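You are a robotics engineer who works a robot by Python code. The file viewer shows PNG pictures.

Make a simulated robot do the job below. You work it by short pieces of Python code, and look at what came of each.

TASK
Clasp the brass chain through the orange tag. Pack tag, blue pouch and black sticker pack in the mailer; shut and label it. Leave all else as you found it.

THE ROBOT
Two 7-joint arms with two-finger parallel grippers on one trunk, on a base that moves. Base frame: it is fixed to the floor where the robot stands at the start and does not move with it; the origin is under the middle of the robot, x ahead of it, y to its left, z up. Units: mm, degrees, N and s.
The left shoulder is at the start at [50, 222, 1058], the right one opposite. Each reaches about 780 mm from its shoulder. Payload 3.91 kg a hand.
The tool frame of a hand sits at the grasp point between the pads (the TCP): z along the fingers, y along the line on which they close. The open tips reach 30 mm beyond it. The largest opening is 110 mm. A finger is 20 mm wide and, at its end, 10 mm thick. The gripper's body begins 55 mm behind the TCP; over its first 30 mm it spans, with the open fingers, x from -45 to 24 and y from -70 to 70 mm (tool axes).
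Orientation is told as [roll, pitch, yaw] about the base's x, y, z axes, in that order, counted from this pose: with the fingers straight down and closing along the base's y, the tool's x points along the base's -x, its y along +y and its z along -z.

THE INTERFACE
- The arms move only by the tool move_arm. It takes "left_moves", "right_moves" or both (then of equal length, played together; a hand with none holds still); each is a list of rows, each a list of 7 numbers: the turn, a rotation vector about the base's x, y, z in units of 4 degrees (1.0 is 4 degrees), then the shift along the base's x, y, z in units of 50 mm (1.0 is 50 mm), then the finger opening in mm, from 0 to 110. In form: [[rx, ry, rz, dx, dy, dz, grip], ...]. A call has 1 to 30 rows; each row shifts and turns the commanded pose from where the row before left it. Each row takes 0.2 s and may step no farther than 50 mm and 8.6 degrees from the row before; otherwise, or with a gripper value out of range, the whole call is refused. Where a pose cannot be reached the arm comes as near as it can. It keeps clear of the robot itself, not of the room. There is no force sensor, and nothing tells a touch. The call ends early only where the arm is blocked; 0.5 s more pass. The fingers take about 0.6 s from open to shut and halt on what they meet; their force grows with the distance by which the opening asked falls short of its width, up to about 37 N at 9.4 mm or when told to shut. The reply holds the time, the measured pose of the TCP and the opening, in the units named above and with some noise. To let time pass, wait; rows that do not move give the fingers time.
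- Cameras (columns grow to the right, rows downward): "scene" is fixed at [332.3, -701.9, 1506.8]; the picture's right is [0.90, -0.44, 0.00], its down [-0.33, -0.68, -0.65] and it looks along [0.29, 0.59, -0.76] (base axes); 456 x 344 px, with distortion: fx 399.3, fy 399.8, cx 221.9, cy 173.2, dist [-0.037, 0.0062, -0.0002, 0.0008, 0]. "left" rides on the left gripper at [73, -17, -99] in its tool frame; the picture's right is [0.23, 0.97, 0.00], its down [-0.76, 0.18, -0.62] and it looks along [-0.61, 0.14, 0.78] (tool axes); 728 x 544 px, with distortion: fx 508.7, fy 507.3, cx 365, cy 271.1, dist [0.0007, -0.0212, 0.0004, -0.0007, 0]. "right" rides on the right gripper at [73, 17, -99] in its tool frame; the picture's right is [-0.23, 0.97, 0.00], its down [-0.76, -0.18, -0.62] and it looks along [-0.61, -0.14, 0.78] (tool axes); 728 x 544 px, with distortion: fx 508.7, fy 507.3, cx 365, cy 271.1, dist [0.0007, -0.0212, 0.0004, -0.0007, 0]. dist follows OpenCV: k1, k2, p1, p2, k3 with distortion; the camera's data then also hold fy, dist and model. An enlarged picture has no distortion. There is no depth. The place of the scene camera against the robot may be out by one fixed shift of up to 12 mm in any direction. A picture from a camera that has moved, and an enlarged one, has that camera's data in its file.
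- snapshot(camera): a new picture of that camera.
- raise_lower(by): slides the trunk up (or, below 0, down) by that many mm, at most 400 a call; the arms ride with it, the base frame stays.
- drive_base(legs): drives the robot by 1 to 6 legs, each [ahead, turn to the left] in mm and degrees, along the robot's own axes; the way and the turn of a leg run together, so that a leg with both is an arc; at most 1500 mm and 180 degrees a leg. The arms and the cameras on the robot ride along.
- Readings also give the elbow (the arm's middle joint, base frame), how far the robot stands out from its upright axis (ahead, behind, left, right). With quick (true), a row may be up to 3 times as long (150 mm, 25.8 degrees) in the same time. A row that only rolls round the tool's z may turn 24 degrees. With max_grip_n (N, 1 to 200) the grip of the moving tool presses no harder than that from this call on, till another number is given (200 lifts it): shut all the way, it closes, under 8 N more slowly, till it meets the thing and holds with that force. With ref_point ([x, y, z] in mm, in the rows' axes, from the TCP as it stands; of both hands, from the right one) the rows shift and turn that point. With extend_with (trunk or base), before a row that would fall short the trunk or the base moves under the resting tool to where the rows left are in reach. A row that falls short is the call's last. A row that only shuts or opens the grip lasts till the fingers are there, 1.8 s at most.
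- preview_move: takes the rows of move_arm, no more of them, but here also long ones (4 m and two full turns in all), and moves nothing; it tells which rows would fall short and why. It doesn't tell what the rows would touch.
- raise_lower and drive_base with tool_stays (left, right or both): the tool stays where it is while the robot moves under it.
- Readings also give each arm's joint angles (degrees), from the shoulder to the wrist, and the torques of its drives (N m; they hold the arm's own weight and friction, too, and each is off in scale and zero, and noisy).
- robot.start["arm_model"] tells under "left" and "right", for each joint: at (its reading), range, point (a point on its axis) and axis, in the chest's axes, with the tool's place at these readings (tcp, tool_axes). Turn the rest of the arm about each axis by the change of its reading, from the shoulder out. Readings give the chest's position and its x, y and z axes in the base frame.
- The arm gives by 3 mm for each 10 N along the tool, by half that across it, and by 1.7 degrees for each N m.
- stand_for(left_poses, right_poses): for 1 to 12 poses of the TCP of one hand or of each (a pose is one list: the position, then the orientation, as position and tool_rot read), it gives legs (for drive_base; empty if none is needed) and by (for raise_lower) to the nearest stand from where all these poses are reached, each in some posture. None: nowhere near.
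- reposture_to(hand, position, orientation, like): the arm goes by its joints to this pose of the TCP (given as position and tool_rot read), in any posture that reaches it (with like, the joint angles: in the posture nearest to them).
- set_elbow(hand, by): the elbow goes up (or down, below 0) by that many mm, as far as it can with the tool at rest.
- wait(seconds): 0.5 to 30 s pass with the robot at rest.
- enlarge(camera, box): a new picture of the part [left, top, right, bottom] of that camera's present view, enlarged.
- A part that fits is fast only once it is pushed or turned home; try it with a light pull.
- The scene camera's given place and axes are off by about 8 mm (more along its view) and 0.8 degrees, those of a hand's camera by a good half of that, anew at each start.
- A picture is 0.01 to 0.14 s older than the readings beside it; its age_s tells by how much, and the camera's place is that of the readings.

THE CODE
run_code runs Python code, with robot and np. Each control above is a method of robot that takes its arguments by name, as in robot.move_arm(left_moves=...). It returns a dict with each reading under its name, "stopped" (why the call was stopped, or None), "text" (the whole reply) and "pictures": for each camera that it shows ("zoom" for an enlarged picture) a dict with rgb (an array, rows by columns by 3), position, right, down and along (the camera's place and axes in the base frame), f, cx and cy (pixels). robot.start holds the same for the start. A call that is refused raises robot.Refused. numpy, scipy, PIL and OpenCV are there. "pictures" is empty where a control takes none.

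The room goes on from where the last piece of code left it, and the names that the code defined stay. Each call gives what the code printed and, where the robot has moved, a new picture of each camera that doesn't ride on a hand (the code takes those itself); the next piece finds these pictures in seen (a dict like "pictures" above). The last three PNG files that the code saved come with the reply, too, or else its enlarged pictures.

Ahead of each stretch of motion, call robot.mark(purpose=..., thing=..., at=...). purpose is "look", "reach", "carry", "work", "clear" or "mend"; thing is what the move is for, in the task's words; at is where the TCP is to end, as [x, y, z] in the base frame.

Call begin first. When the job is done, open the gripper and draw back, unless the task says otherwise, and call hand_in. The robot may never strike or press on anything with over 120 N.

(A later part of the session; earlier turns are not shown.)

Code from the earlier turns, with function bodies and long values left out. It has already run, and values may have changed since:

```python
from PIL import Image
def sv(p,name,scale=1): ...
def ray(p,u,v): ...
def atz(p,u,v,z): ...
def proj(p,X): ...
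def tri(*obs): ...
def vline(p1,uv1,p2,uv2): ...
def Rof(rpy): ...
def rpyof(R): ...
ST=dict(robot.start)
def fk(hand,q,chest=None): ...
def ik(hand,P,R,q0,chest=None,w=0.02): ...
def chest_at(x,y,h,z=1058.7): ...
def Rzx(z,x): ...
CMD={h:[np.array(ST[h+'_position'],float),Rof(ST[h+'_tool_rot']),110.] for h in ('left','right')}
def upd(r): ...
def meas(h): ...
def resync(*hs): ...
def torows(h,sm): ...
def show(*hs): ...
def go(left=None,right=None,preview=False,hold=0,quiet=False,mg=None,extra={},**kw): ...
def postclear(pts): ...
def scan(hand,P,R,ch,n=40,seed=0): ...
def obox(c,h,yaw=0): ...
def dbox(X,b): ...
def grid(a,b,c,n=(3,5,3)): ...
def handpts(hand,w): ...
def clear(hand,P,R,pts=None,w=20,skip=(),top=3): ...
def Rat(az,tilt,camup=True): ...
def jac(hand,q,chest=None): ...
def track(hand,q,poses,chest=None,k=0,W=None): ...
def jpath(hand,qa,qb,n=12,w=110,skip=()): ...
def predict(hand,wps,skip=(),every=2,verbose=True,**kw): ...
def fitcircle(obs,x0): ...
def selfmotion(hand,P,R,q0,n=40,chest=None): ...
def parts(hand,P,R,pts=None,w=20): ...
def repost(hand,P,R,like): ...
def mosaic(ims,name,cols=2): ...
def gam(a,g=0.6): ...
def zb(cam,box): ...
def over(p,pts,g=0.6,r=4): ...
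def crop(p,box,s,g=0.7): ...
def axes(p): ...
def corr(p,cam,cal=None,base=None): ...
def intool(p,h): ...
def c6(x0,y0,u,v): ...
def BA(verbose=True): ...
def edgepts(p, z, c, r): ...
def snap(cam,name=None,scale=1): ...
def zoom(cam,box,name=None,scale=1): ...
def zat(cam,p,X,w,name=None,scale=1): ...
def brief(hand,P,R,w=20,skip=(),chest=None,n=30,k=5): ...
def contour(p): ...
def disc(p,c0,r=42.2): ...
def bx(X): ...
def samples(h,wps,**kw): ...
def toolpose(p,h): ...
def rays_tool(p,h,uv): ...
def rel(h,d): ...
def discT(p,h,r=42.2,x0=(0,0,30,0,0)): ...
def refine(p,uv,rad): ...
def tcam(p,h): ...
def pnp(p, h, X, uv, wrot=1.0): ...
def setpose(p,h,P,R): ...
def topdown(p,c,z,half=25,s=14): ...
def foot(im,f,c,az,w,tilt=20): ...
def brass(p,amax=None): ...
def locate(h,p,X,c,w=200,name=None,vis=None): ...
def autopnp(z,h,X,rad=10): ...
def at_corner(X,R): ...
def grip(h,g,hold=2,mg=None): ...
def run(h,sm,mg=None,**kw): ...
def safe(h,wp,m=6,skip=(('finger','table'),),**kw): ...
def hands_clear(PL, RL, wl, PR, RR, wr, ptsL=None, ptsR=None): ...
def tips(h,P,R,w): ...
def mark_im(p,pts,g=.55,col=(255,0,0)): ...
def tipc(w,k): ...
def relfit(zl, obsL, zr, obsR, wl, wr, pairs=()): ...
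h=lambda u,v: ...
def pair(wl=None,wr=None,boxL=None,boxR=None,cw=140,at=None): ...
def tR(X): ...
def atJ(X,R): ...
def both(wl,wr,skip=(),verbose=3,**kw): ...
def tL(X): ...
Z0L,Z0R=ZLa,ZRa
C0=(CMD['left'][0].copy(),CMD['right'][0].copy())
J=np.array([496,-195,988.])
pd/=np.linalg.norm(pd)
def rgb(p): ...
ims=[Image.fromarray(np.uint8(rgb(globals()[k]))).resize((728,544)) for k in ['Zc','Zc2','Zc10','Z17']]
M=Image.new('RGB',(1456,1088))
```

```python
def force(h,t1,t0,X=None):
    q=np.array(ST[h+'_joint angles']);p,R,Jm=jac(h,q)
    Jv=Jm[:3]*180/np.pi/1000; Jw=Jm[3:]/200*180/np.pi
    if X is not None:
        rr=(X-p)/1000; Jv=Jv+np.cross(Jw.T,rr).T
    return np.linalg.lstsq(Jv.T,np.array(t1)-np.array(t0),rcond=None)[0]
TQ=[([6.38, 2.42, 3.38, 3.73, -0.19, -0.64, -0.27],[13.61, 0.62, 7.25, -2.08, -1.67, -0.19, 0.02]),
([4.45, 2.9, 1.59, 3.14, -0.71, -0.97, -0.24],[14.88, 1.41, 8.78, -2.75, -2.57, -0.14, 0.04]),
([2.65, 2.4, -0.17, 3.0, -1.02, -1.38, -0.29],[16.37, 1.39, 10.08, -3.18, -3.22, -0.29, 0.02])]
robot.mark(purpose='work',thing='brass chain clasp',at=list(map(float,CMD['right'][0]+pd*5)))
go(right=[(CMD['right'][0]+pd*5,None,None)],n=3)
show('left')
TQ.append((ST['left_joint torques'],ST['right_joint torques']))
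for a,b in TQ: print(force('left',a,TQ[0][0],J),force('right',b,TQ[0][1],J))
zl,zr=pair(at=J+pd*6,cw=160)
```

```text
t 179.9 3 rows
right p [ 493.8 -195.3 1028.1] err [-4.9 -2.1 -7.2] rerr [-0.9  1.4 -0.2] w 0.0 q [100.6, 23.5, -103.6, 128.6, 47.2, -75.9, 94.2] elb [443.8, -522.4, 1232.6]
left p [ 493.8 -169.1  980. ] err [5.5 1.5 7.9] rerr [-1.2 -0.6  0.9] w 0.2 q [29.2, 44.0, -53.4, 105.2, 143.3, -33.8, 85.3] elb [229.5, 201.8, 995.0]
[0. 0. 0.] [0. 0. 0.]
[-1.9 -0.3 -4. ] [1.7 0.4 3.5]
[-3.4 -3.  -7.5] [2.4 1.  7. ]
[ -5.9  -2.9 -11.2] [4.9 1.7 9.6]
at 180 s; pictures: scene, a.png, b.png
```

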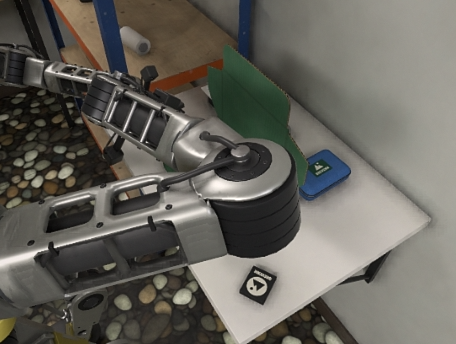

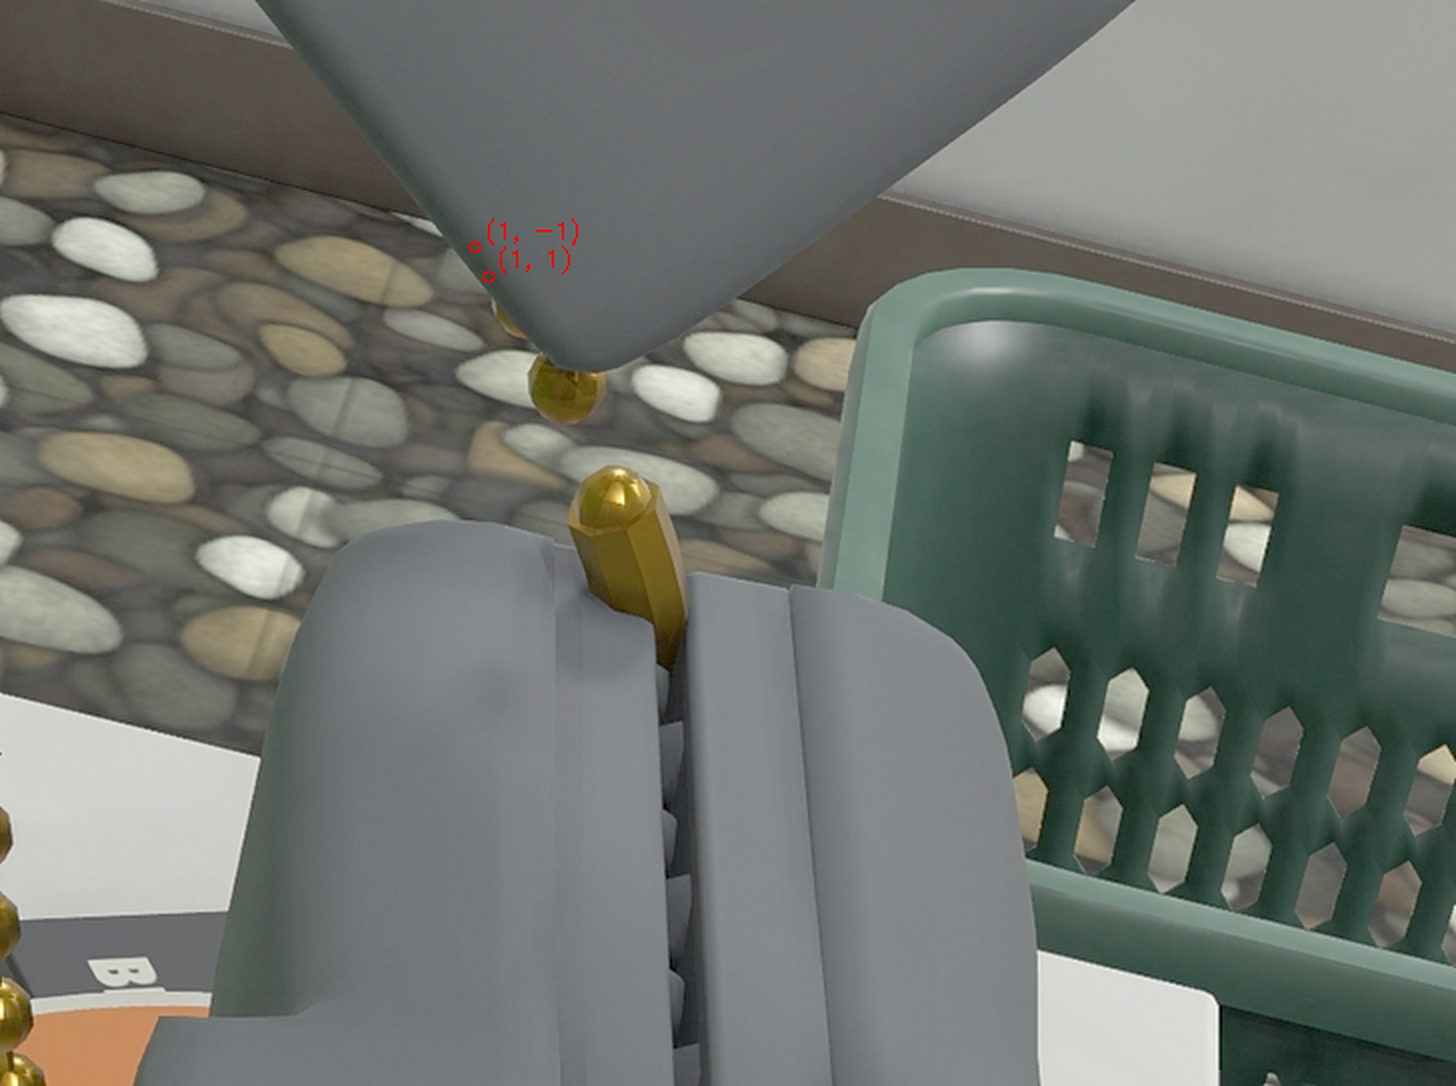

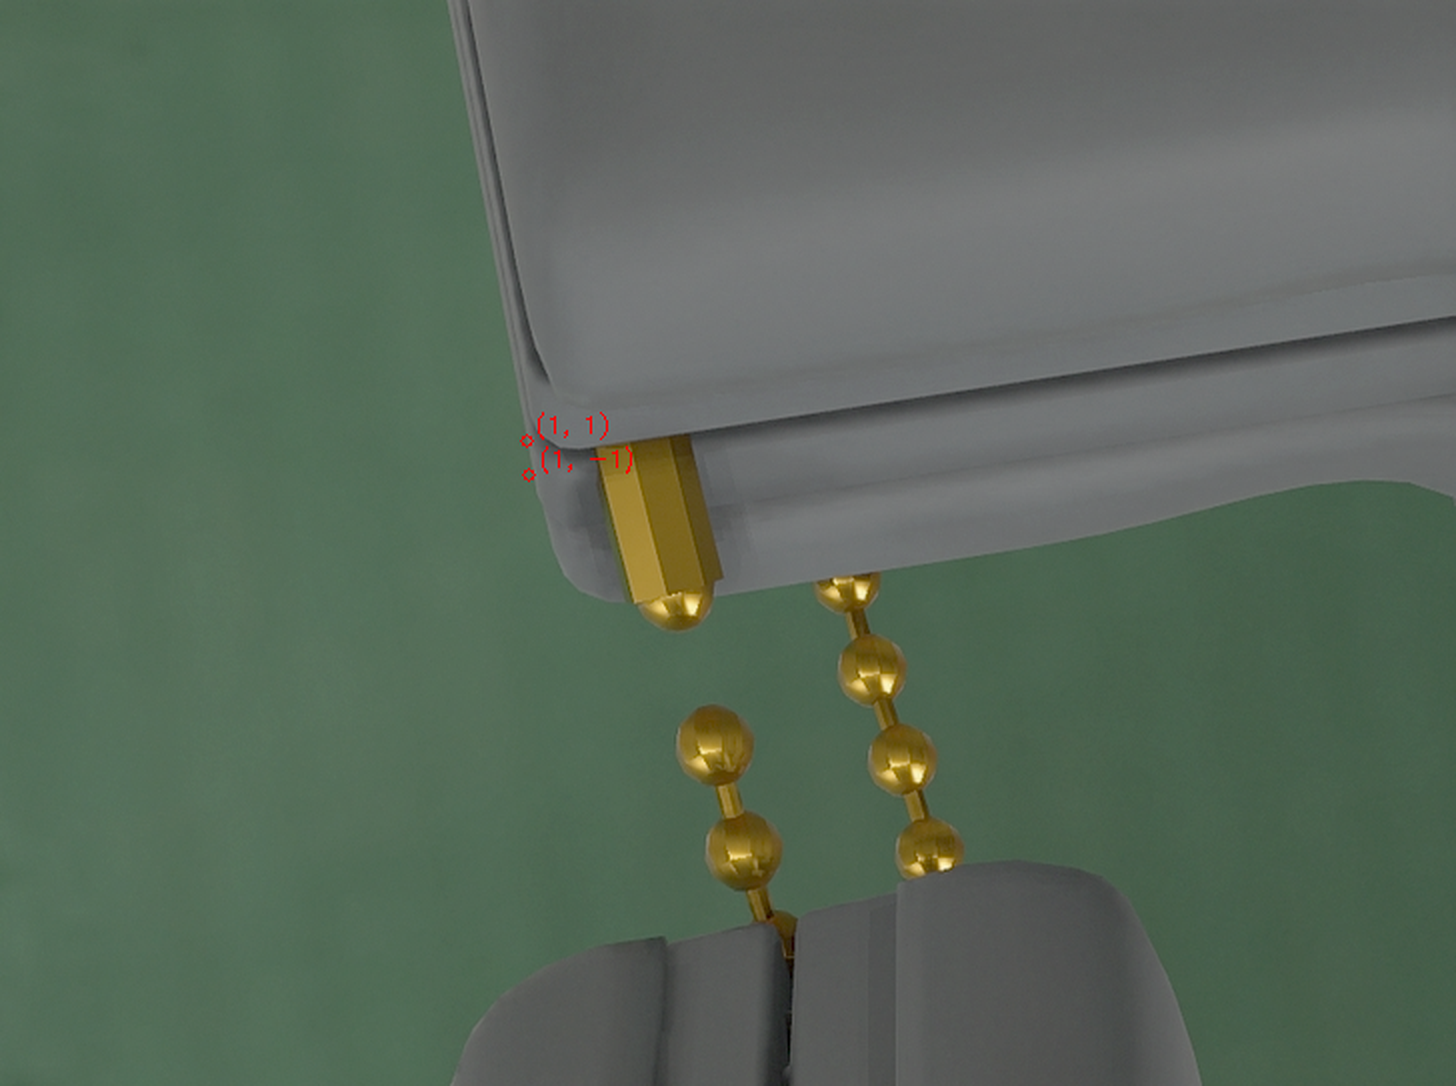

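```python
robot.mark(purpose='work',thing='brass chain clasp',at=list(map(float,CMD['right'][0]+pd*15)))
for i in range(3):
    go(right=[(CMD['right'][0]+pd*5,None,None)],n=2,quiet=True)
    TQ.append((ST['left_joint torques'],ST['right_joint torques']))
    fl,fr=force('left',TQ[-1][0],TQ[0][0],J),force('right',TQ[-1][1],TQ[0][1],J)
    f_=(fr-fl)@pd/2;print(fl,fr,f_)
    if f_<5: break
show('left','right')
zl,zr=pair(at=J+pd*9,cw=220)
```

```text
[ -6.9  -4.5 -13.8] [ 7.2  2.7 13.2] 15.52274539978296
[-10.1  -4.8 -17.1] [ 9.3  4.9 16.1] 19.788342010047216
[-10.9  -6.4 -21.2] [11.9  5.9 19. ] 23.849665682959557
left p [ 497.5 -167.2  983.9] err [ 9.2  3.4 11.8] rerr [-1.8 -0.9  1.6] w 0.2 q [29.1, 43.9, -52.7, 105.2, 143.7, -33.6, 85.1] elb [233.3, 202.3, 996.9]
right p [ 499.5 -193.  1036.4] err [ -7.4  -3.7 -10.9] rerr [-1.3  2.4  0.1] w 0.0 q [101.4, 23.5, -102.3, 127.0, 50.3, -75.2, 91.9] elb [445.2, -524.4, 1237.7]
at 183 s; pictures: scene, a.png, b.png
```

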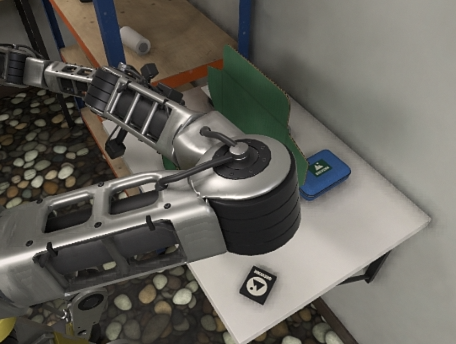

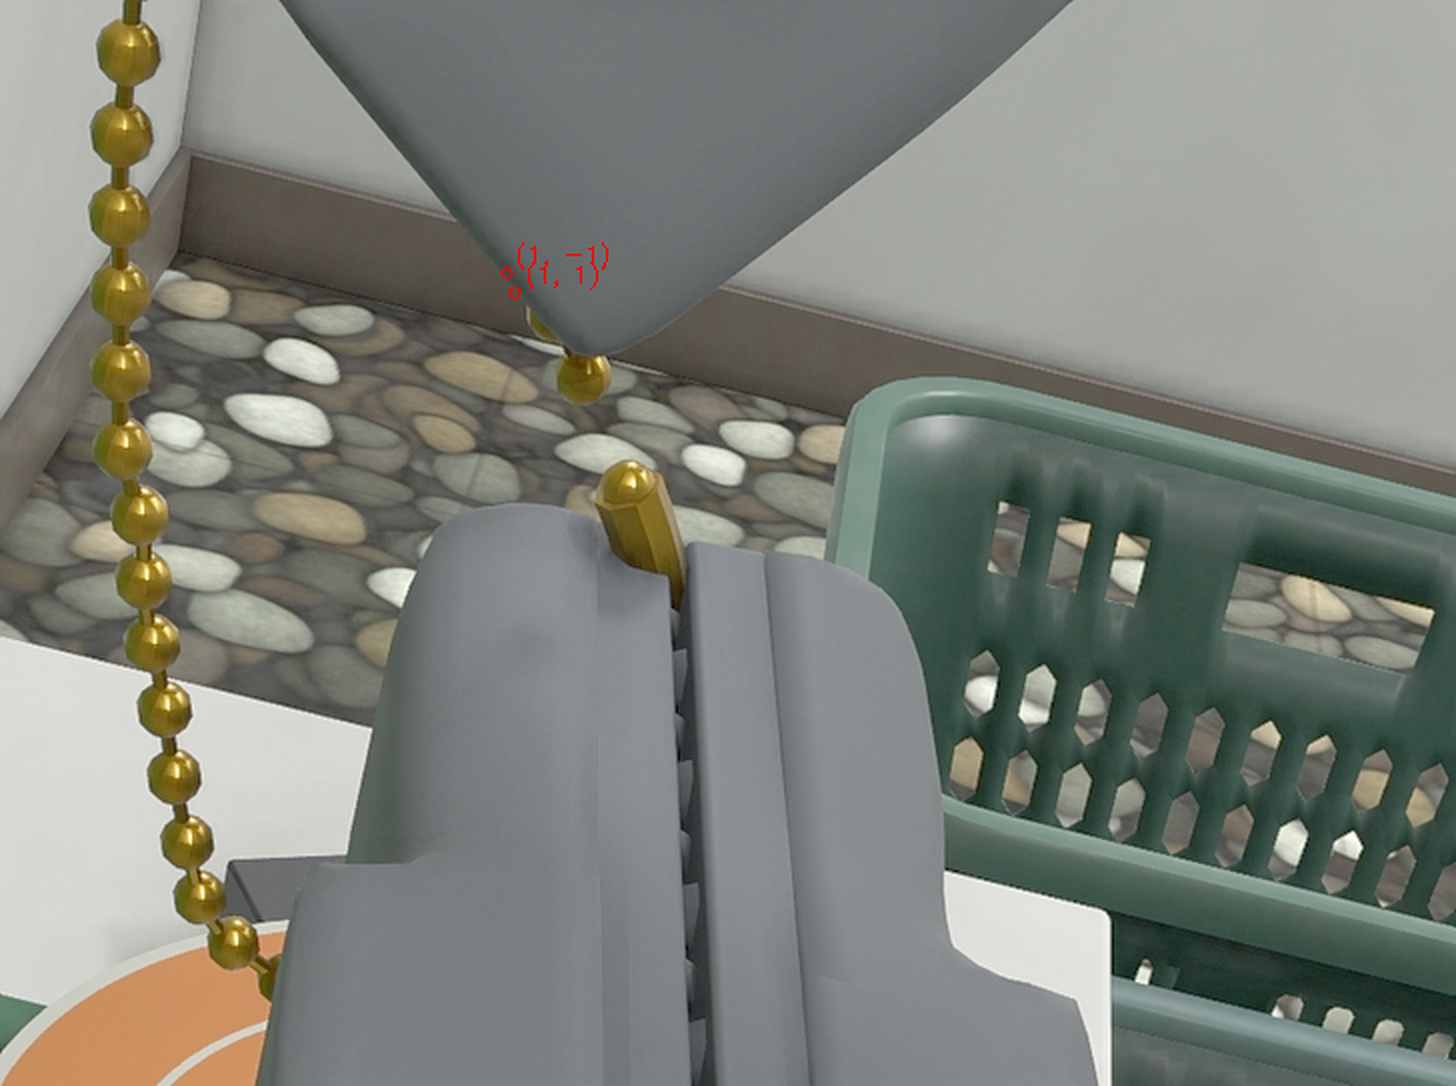

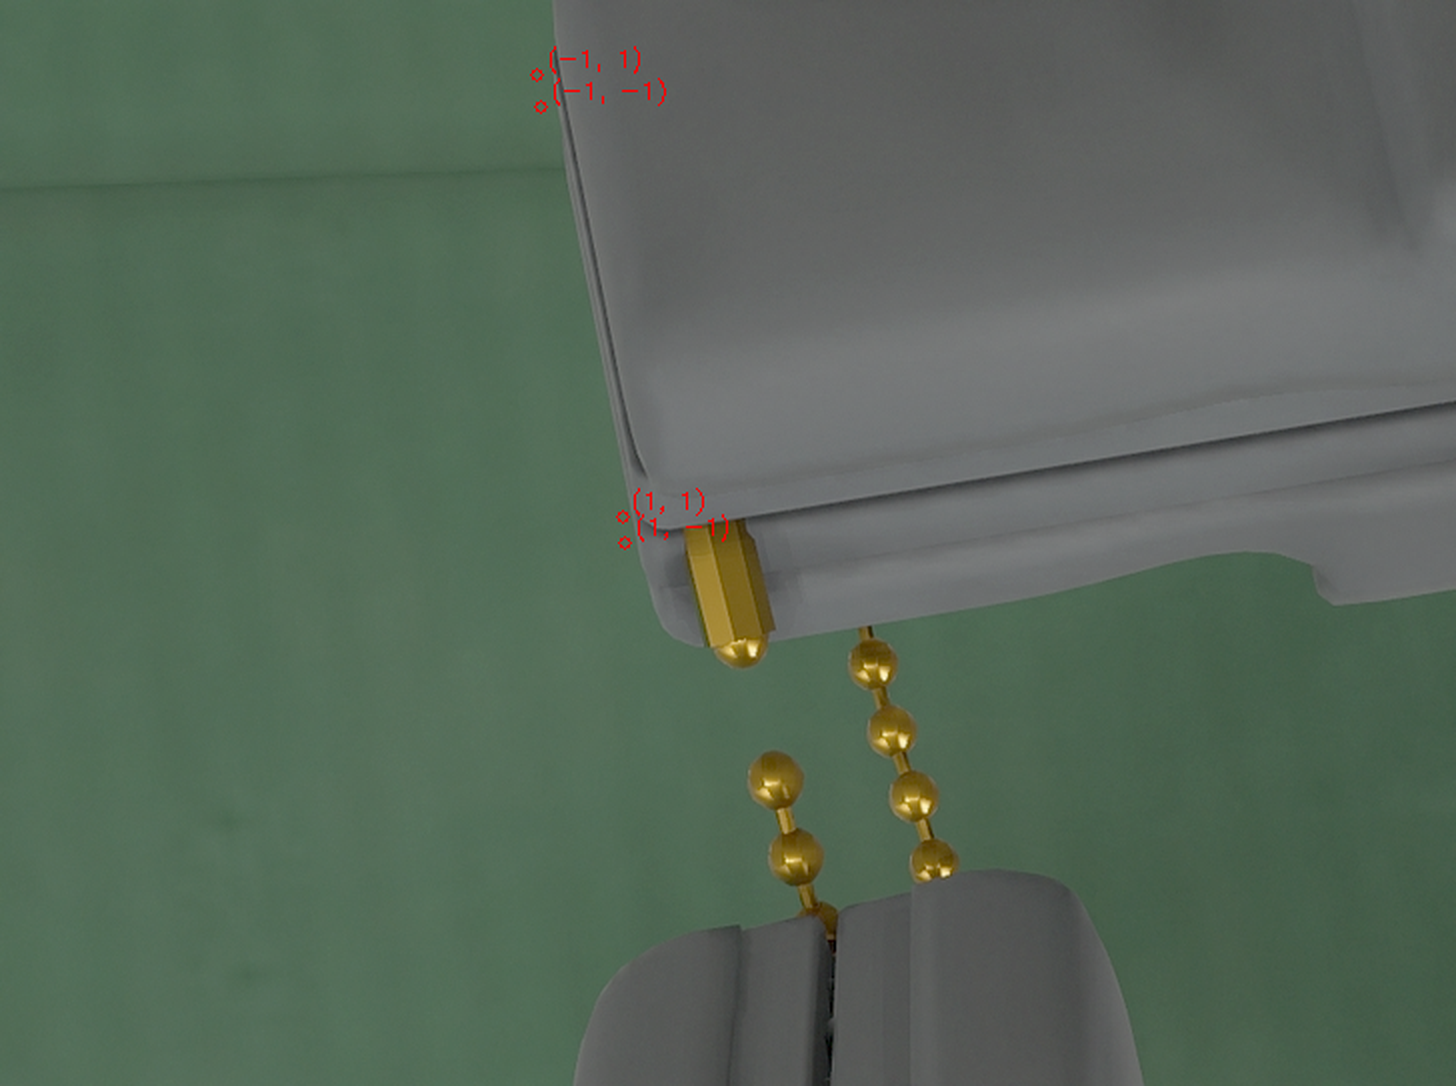

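```python
robot.mark(purpose='work',thing='brass chain clasp',at=list(map(float,CMD['right'][0]+pd*15)))
for i in range(3):
    go(right=[(CMD['right'][0]+pd*5,None,None)],n=2,quiet=True)
    TQ.append((ST['left_joint torques'],ST['right_joint torques']))
    fl,fr=force('left',TQ[-1][0],TQ[0][0],J),force('right',TQ[-1][1],TQ[0][1],J)
    f_=(fr-fl)@pd/2;print(fl,fr,f_)
    if f_<15: break
show('left','right')
zl,zr=pair(at=J+pd*14,cw=260)
```

```text
[-13.1  -7.7 -24.3] [14.   6.3 22.5] 27.864125572339965
[-16.4  -7.2 -28.1] [15.7  5.9 26.4] 32.20574652512106
[-18.   -8.8 -31.5] [17.6  8.7 29.4] 36.23926842012711
left p [ 500.4 -165.3  986.8] err [12.1  5.3 14.7] rerr [-2.6 -1.4  2.1] w 0.2 q [28.9, 43.7, -51.9, 105.1, 144.3, -33.4, 84.6] elb [231.8, 202.4, 994.8]
right p [ 505.2 -190.9 1042.9] err [ -9.9  -5.5 -16.3] rerr [-2.   3.6  0. ] w 0.0 q [102.9, 23.0, -102.0, 124.9, 53.7, -73.9, 90.0] elb [441.3, -520.8, 1244.4]
at 186 s; pictures: scene, a.png, b.png
```

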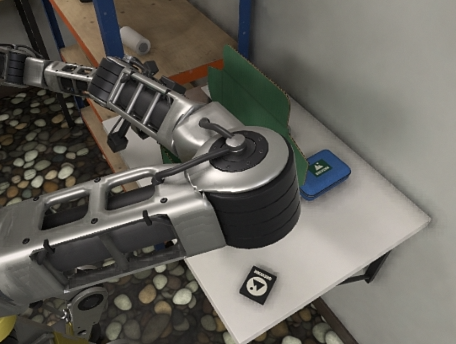

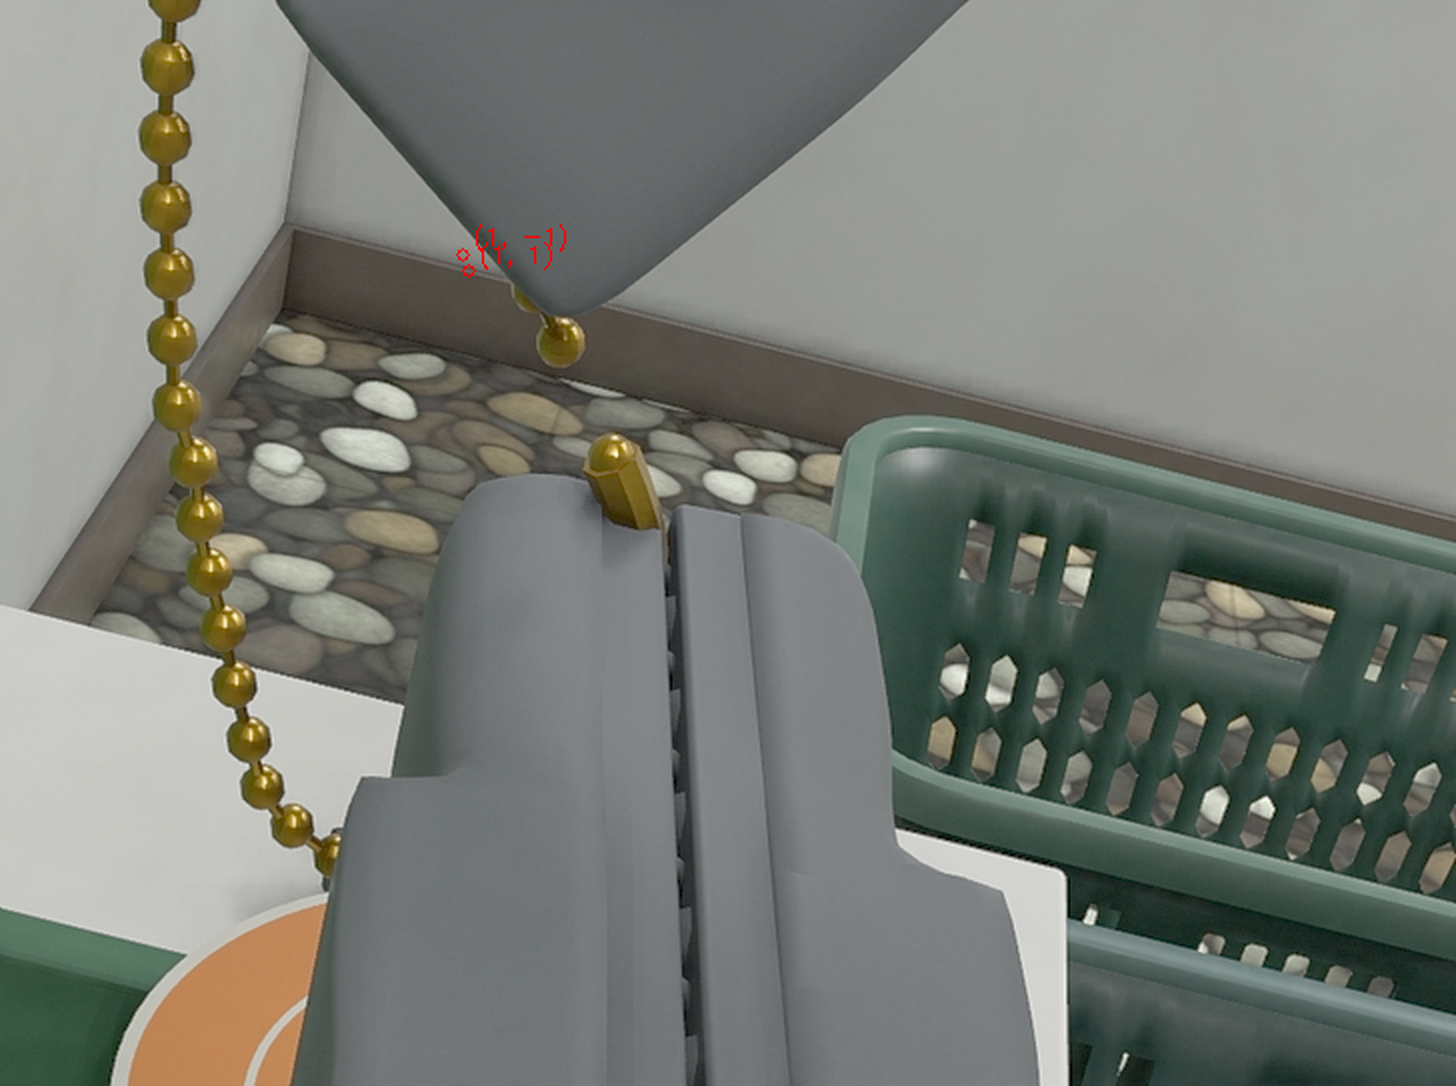

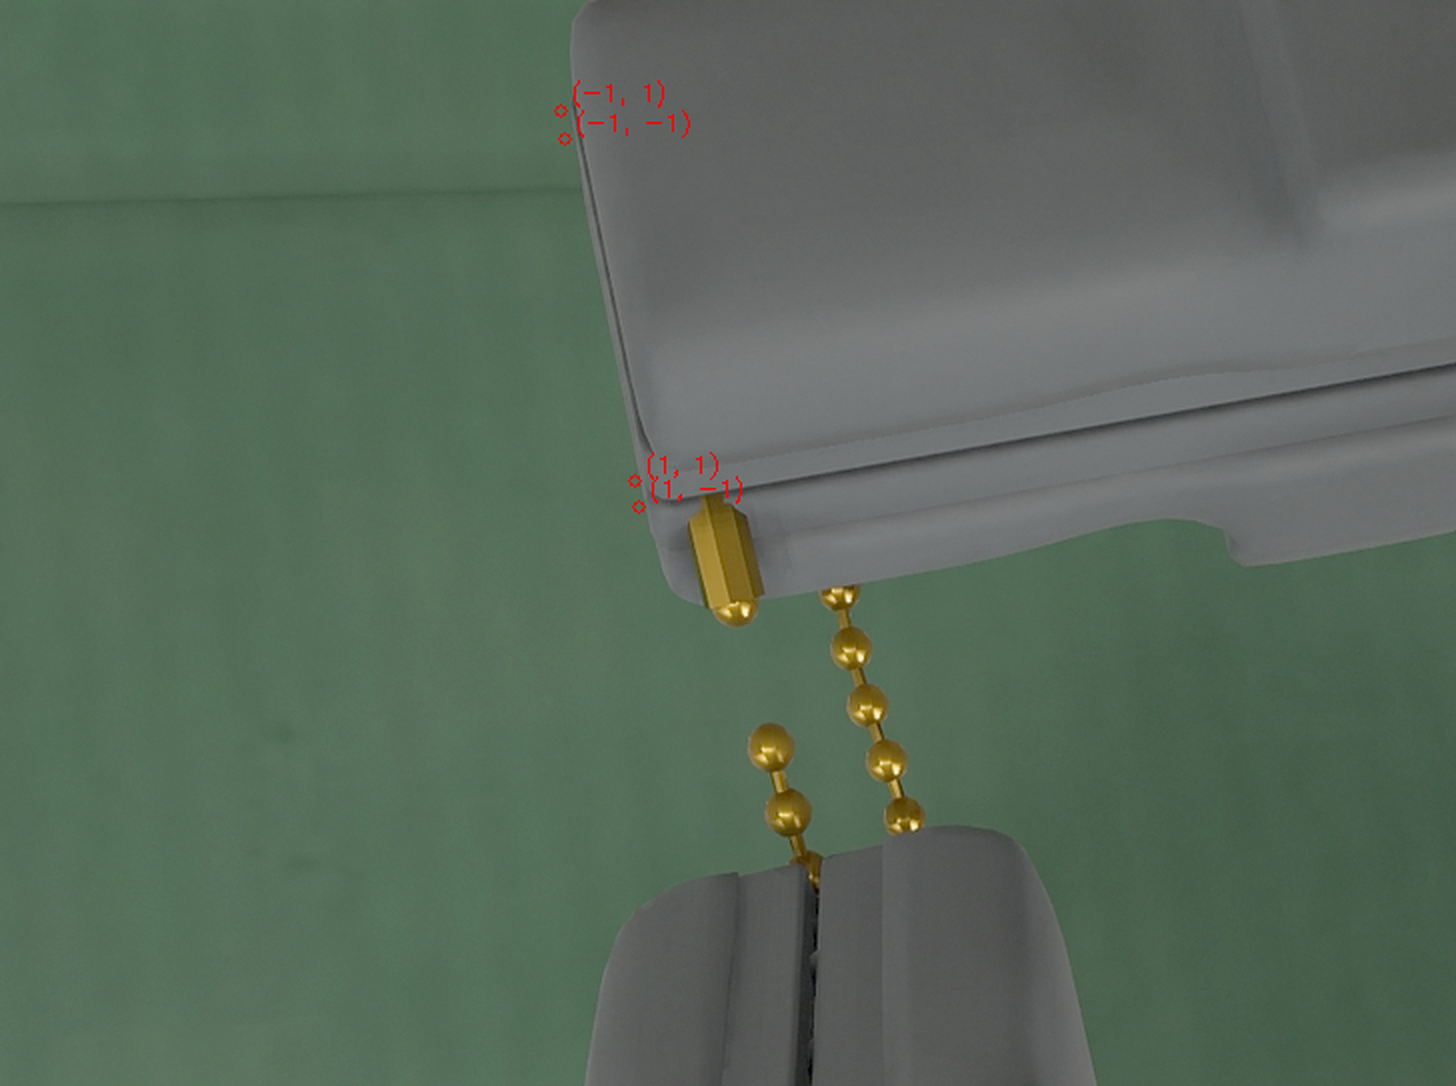

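```python
robot.mark(purpose='work',thing='brass chain clasp',at=list(map(float,CMD['right'][0]-pd*46)))
go(right=[(CMD['right'][0]-pd*46,None,None)],n=8)
show('left')
TQ.append((ST['left_joint torques'],ST['right_joint torques']))
print(force('left',TQ[-1][0],TQ[0][0],J),force('right',TQ[-1][1],TQ[0][1],J))
print(C0, CMD)
zl,zr=pair(at=J,cw=160)
```

```text
t 187.9 8 rows
right p [ 489.5 -197.7 1021. ] err [-0.5 -0.4 -1.6] rerr [-0.2  0.2  0. ] w 0.0 q [99.2, 23.8, -104.7, 130.4, 43.3, -76.9, 96.3] elb [444.0, -524.4, 1226.7]
left p [ 490.5 -170.   973.7] err [2.2 0.6 1.6] rerr [-0.4 -0.3  0.2] w 0.2 q [29.2, 43.9, -54.1, 105.0, 142.7, -34.1, 85.3] elb [231.9, 201.6, 994.9]
[-0.3  3.2  1. ] [-1.4 -1.7 -0.9]
(array([ 488.3, -170.6,  972.1]), array([ 486. , -199.2, 1015.9])) {'left': [array([ 488.3, -170.6,  972.1]), array([[-0. , -1. ,  0.2],
       [-0. , -0.2, -1. ],
       [ 1. , -0. , -0. ]]), 0], 'right': [array([ 490. , -197.3, 1022.6]), array([[-0.6, -0.4,  0.6],
       [-0.3,  0.9,  0.3],
       [-0.7, -0. , -0.7]]), 0]}
at 188 s; pictures: scene, a.png, b.png
```

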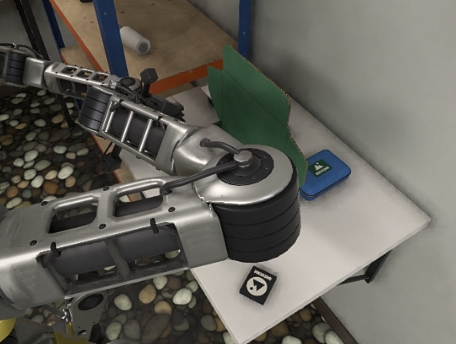

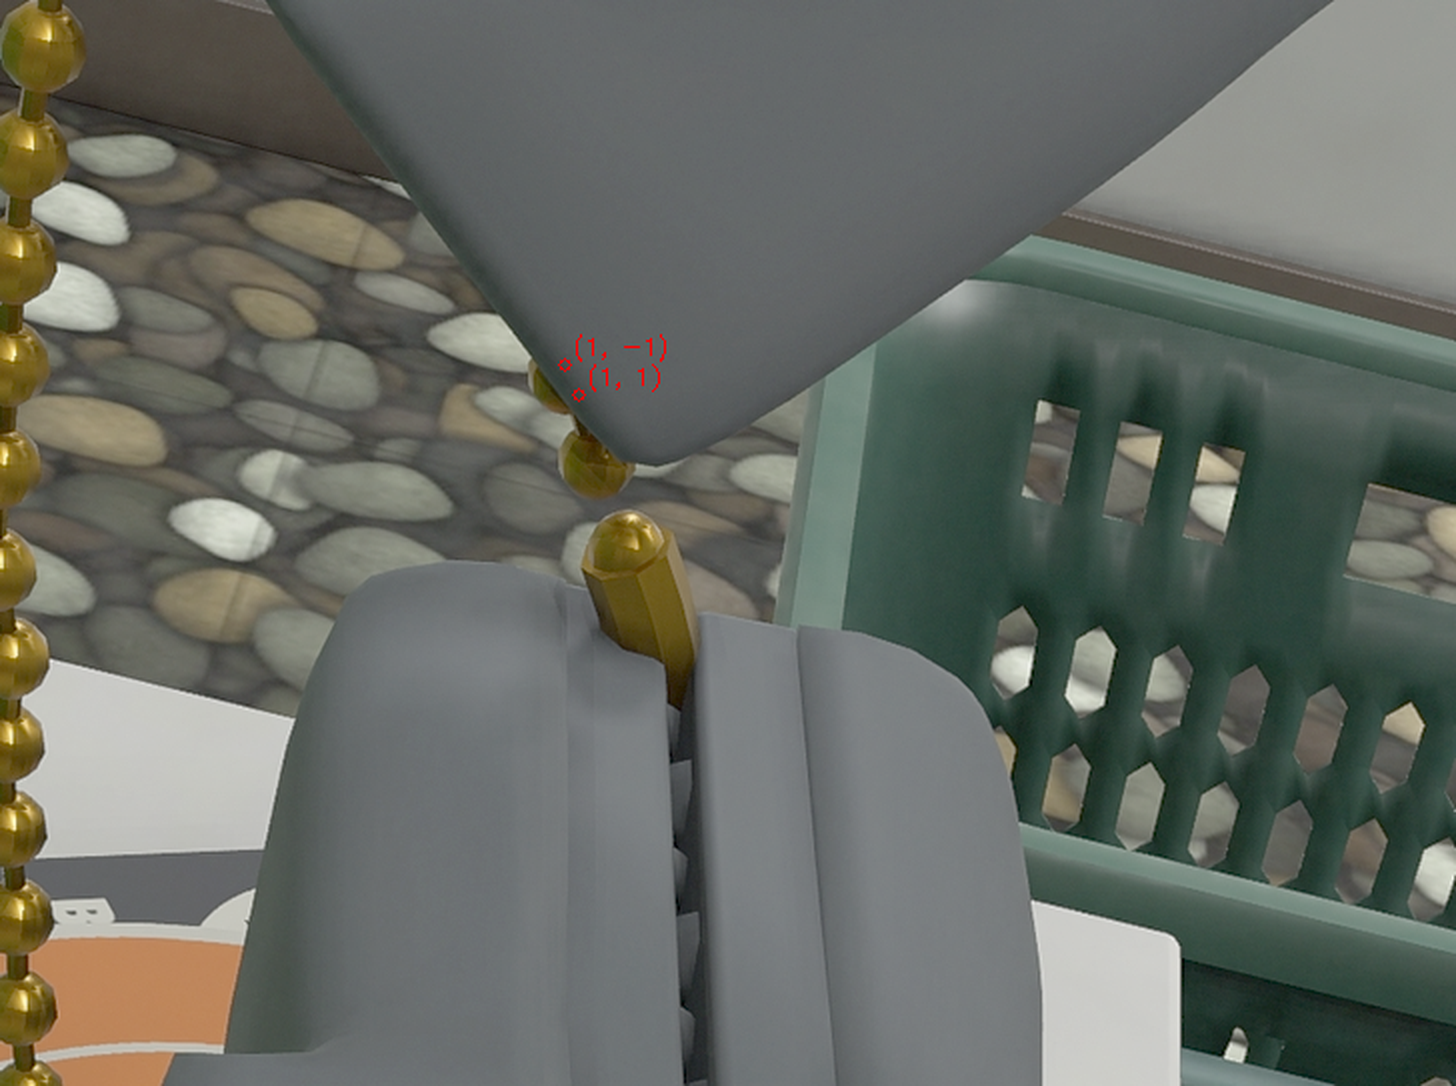

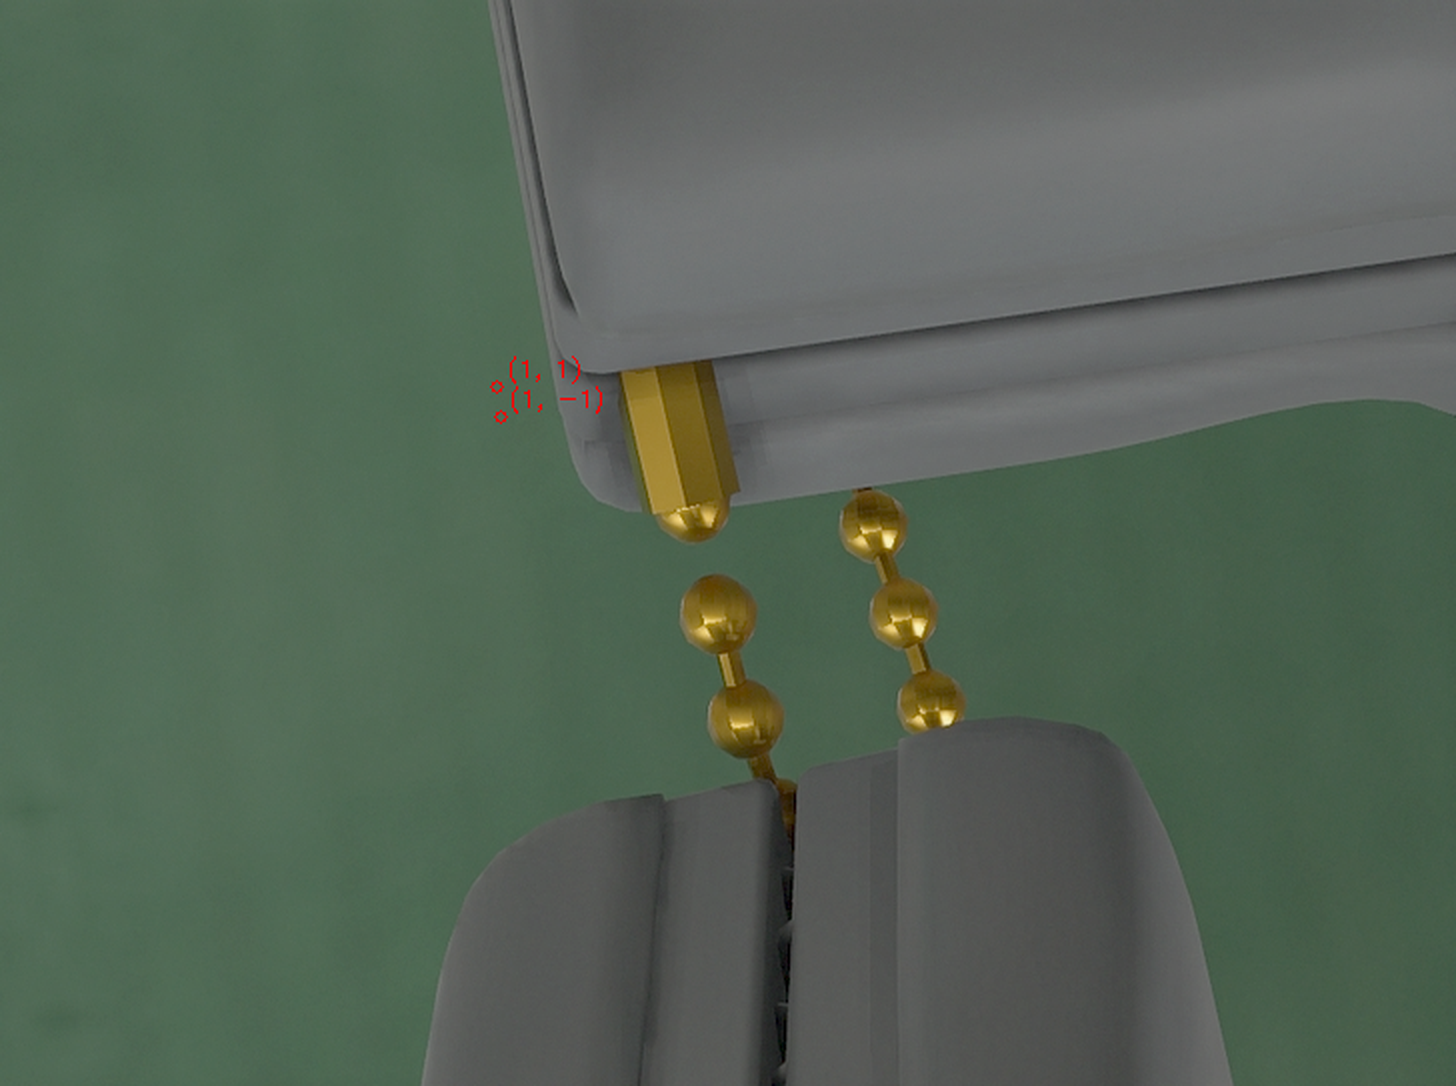

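```python
PR4=CMD['right'][0].copy();TQ4=TQ[-1]
robot.mark(purpose='work',thing='brass chain clasp',at=list(map(float,CMD['right'][0]-pd*9)))
go(right=[(CMD['right'][0]-pd*9,None,None)],n=4)
show('left')
TQ.append((ST['left_joint torques'],ST['right_joint torques']))
print(force('left',TQ[-1][0],TQ4[0],J),force('right',TQ[-1][1],TQ4[1],J))
zl,zr=pair(at=J,cw=160)
```

```text
t 189.6 4 rows
right p [ 485.2 -199.2 1016.4] err [0.2 0.5 1. ] rerr [-0.  -0.2 -0.1] w 0.0 q [98.4, 23.9, -105.4, 131.4, 41.4, -77.5, 97.3] elb [442.7, -523.4, 1221.1]
left p [ 489.3 -170.3  970.2] err [ 1.   0.3 -1.9] rerr [-0.1 -0.2  0. ] w 0.2 q [29.3, 44.1, -54.5, 104.9, 142.3, -34.2, 85.5] elb [231.0, 202.1, 995.1]
[2.4 0.2 5. ] [-3.  -1.1 -5. ]
at 190 s; pictures: scene, a.png, b.png
```

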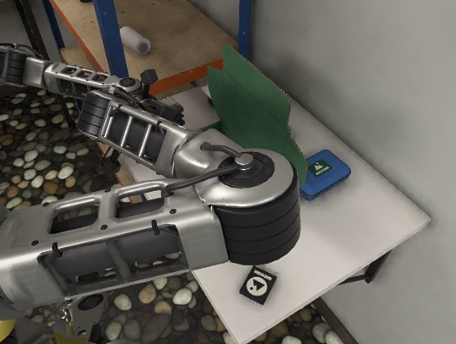

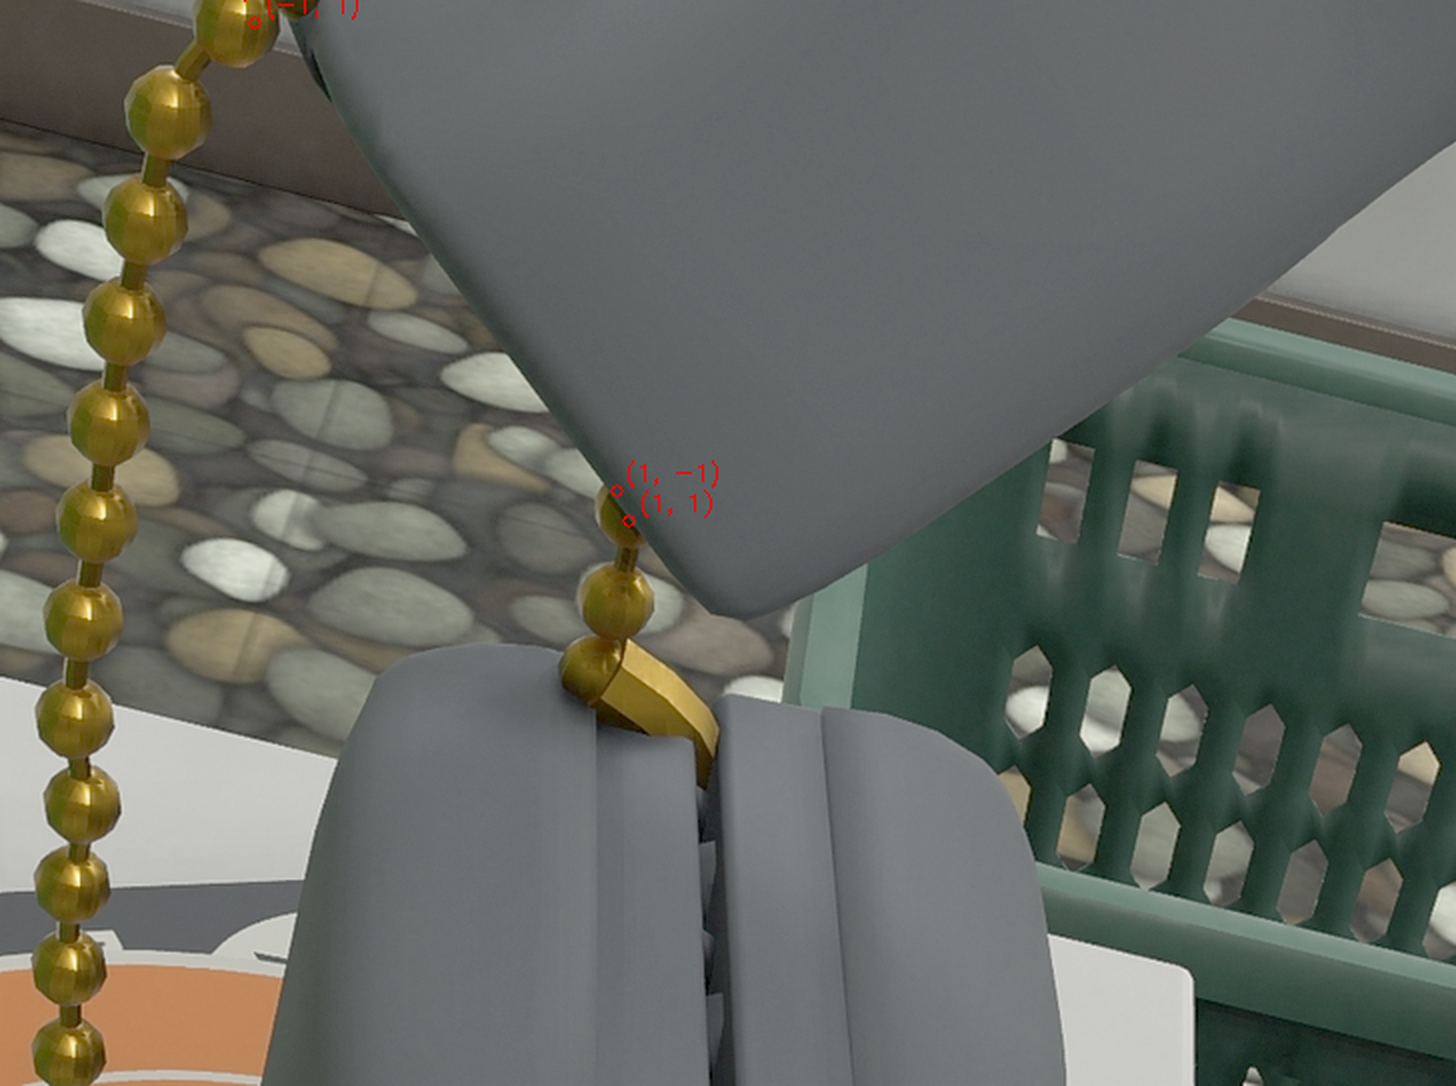

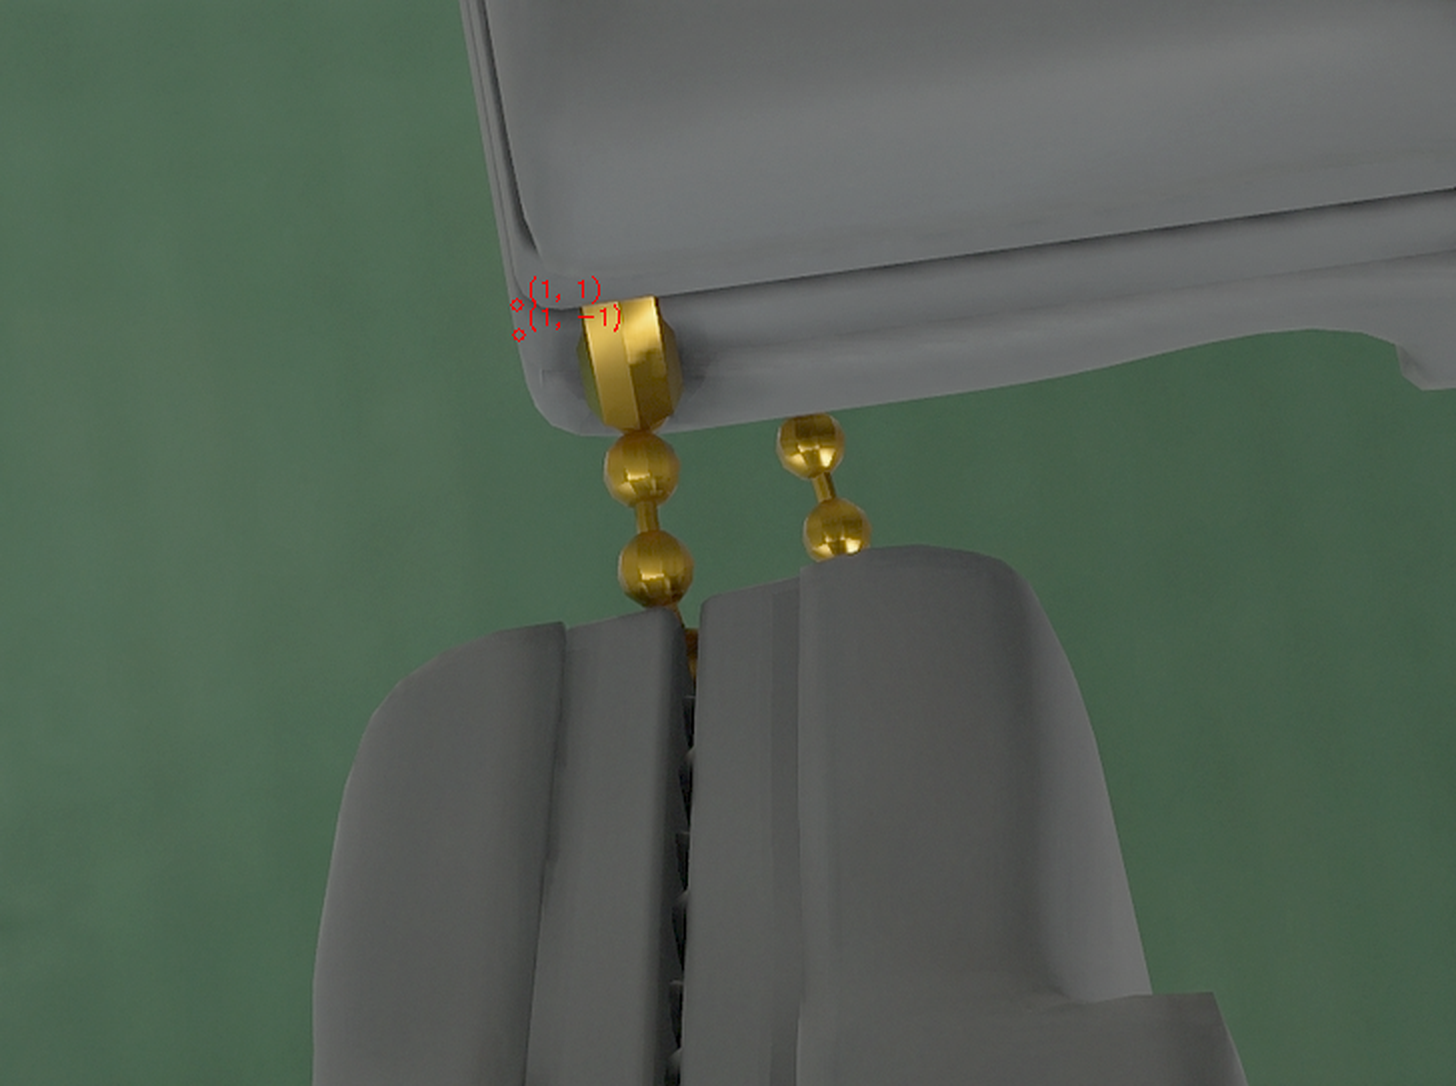

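```python
robot.mark(purpose='work',thing='brass chain clasp',at=list(map(float,PR4)))
go(right=[(PR4,None,None)],n=3)
show('left')
TQ.append((ST['left_joint torques'],ST['right_joint torques']))
print(force('left',TQ[-1][0],TQ4[0],J),force('right',TQ[-1][1],TQ4[1],J))
zl,zr=pair(at=J,cw=160)
```

```text
t 191.1 3 rows
right p [ 488.7 -197.6 1022.5] err [-1.3 -0.3 -0.1] rerr [-0.3  0.3 -0. ] w 0.0 q [100.0, 23.6, -105.3, 130.4, 43.7, -76.4, 96.7] elb [444.6, -521.2, 1229.2]
left p [ 491.1 -169.1  974.3] err [2.8 1.5 2.2] rerr [-0.2 -0.3  0.2] w 0.2 q [29.6, 44.2, -54.3, 105.2, 142.5, -34.0, 85.7] elb [231.0, 202.1, 995.1]
[ 0.2 -1.7  0. ] [ 0.7 -0.4  0.9]
at 192 s; pictures: scene, a.png, b.png
```

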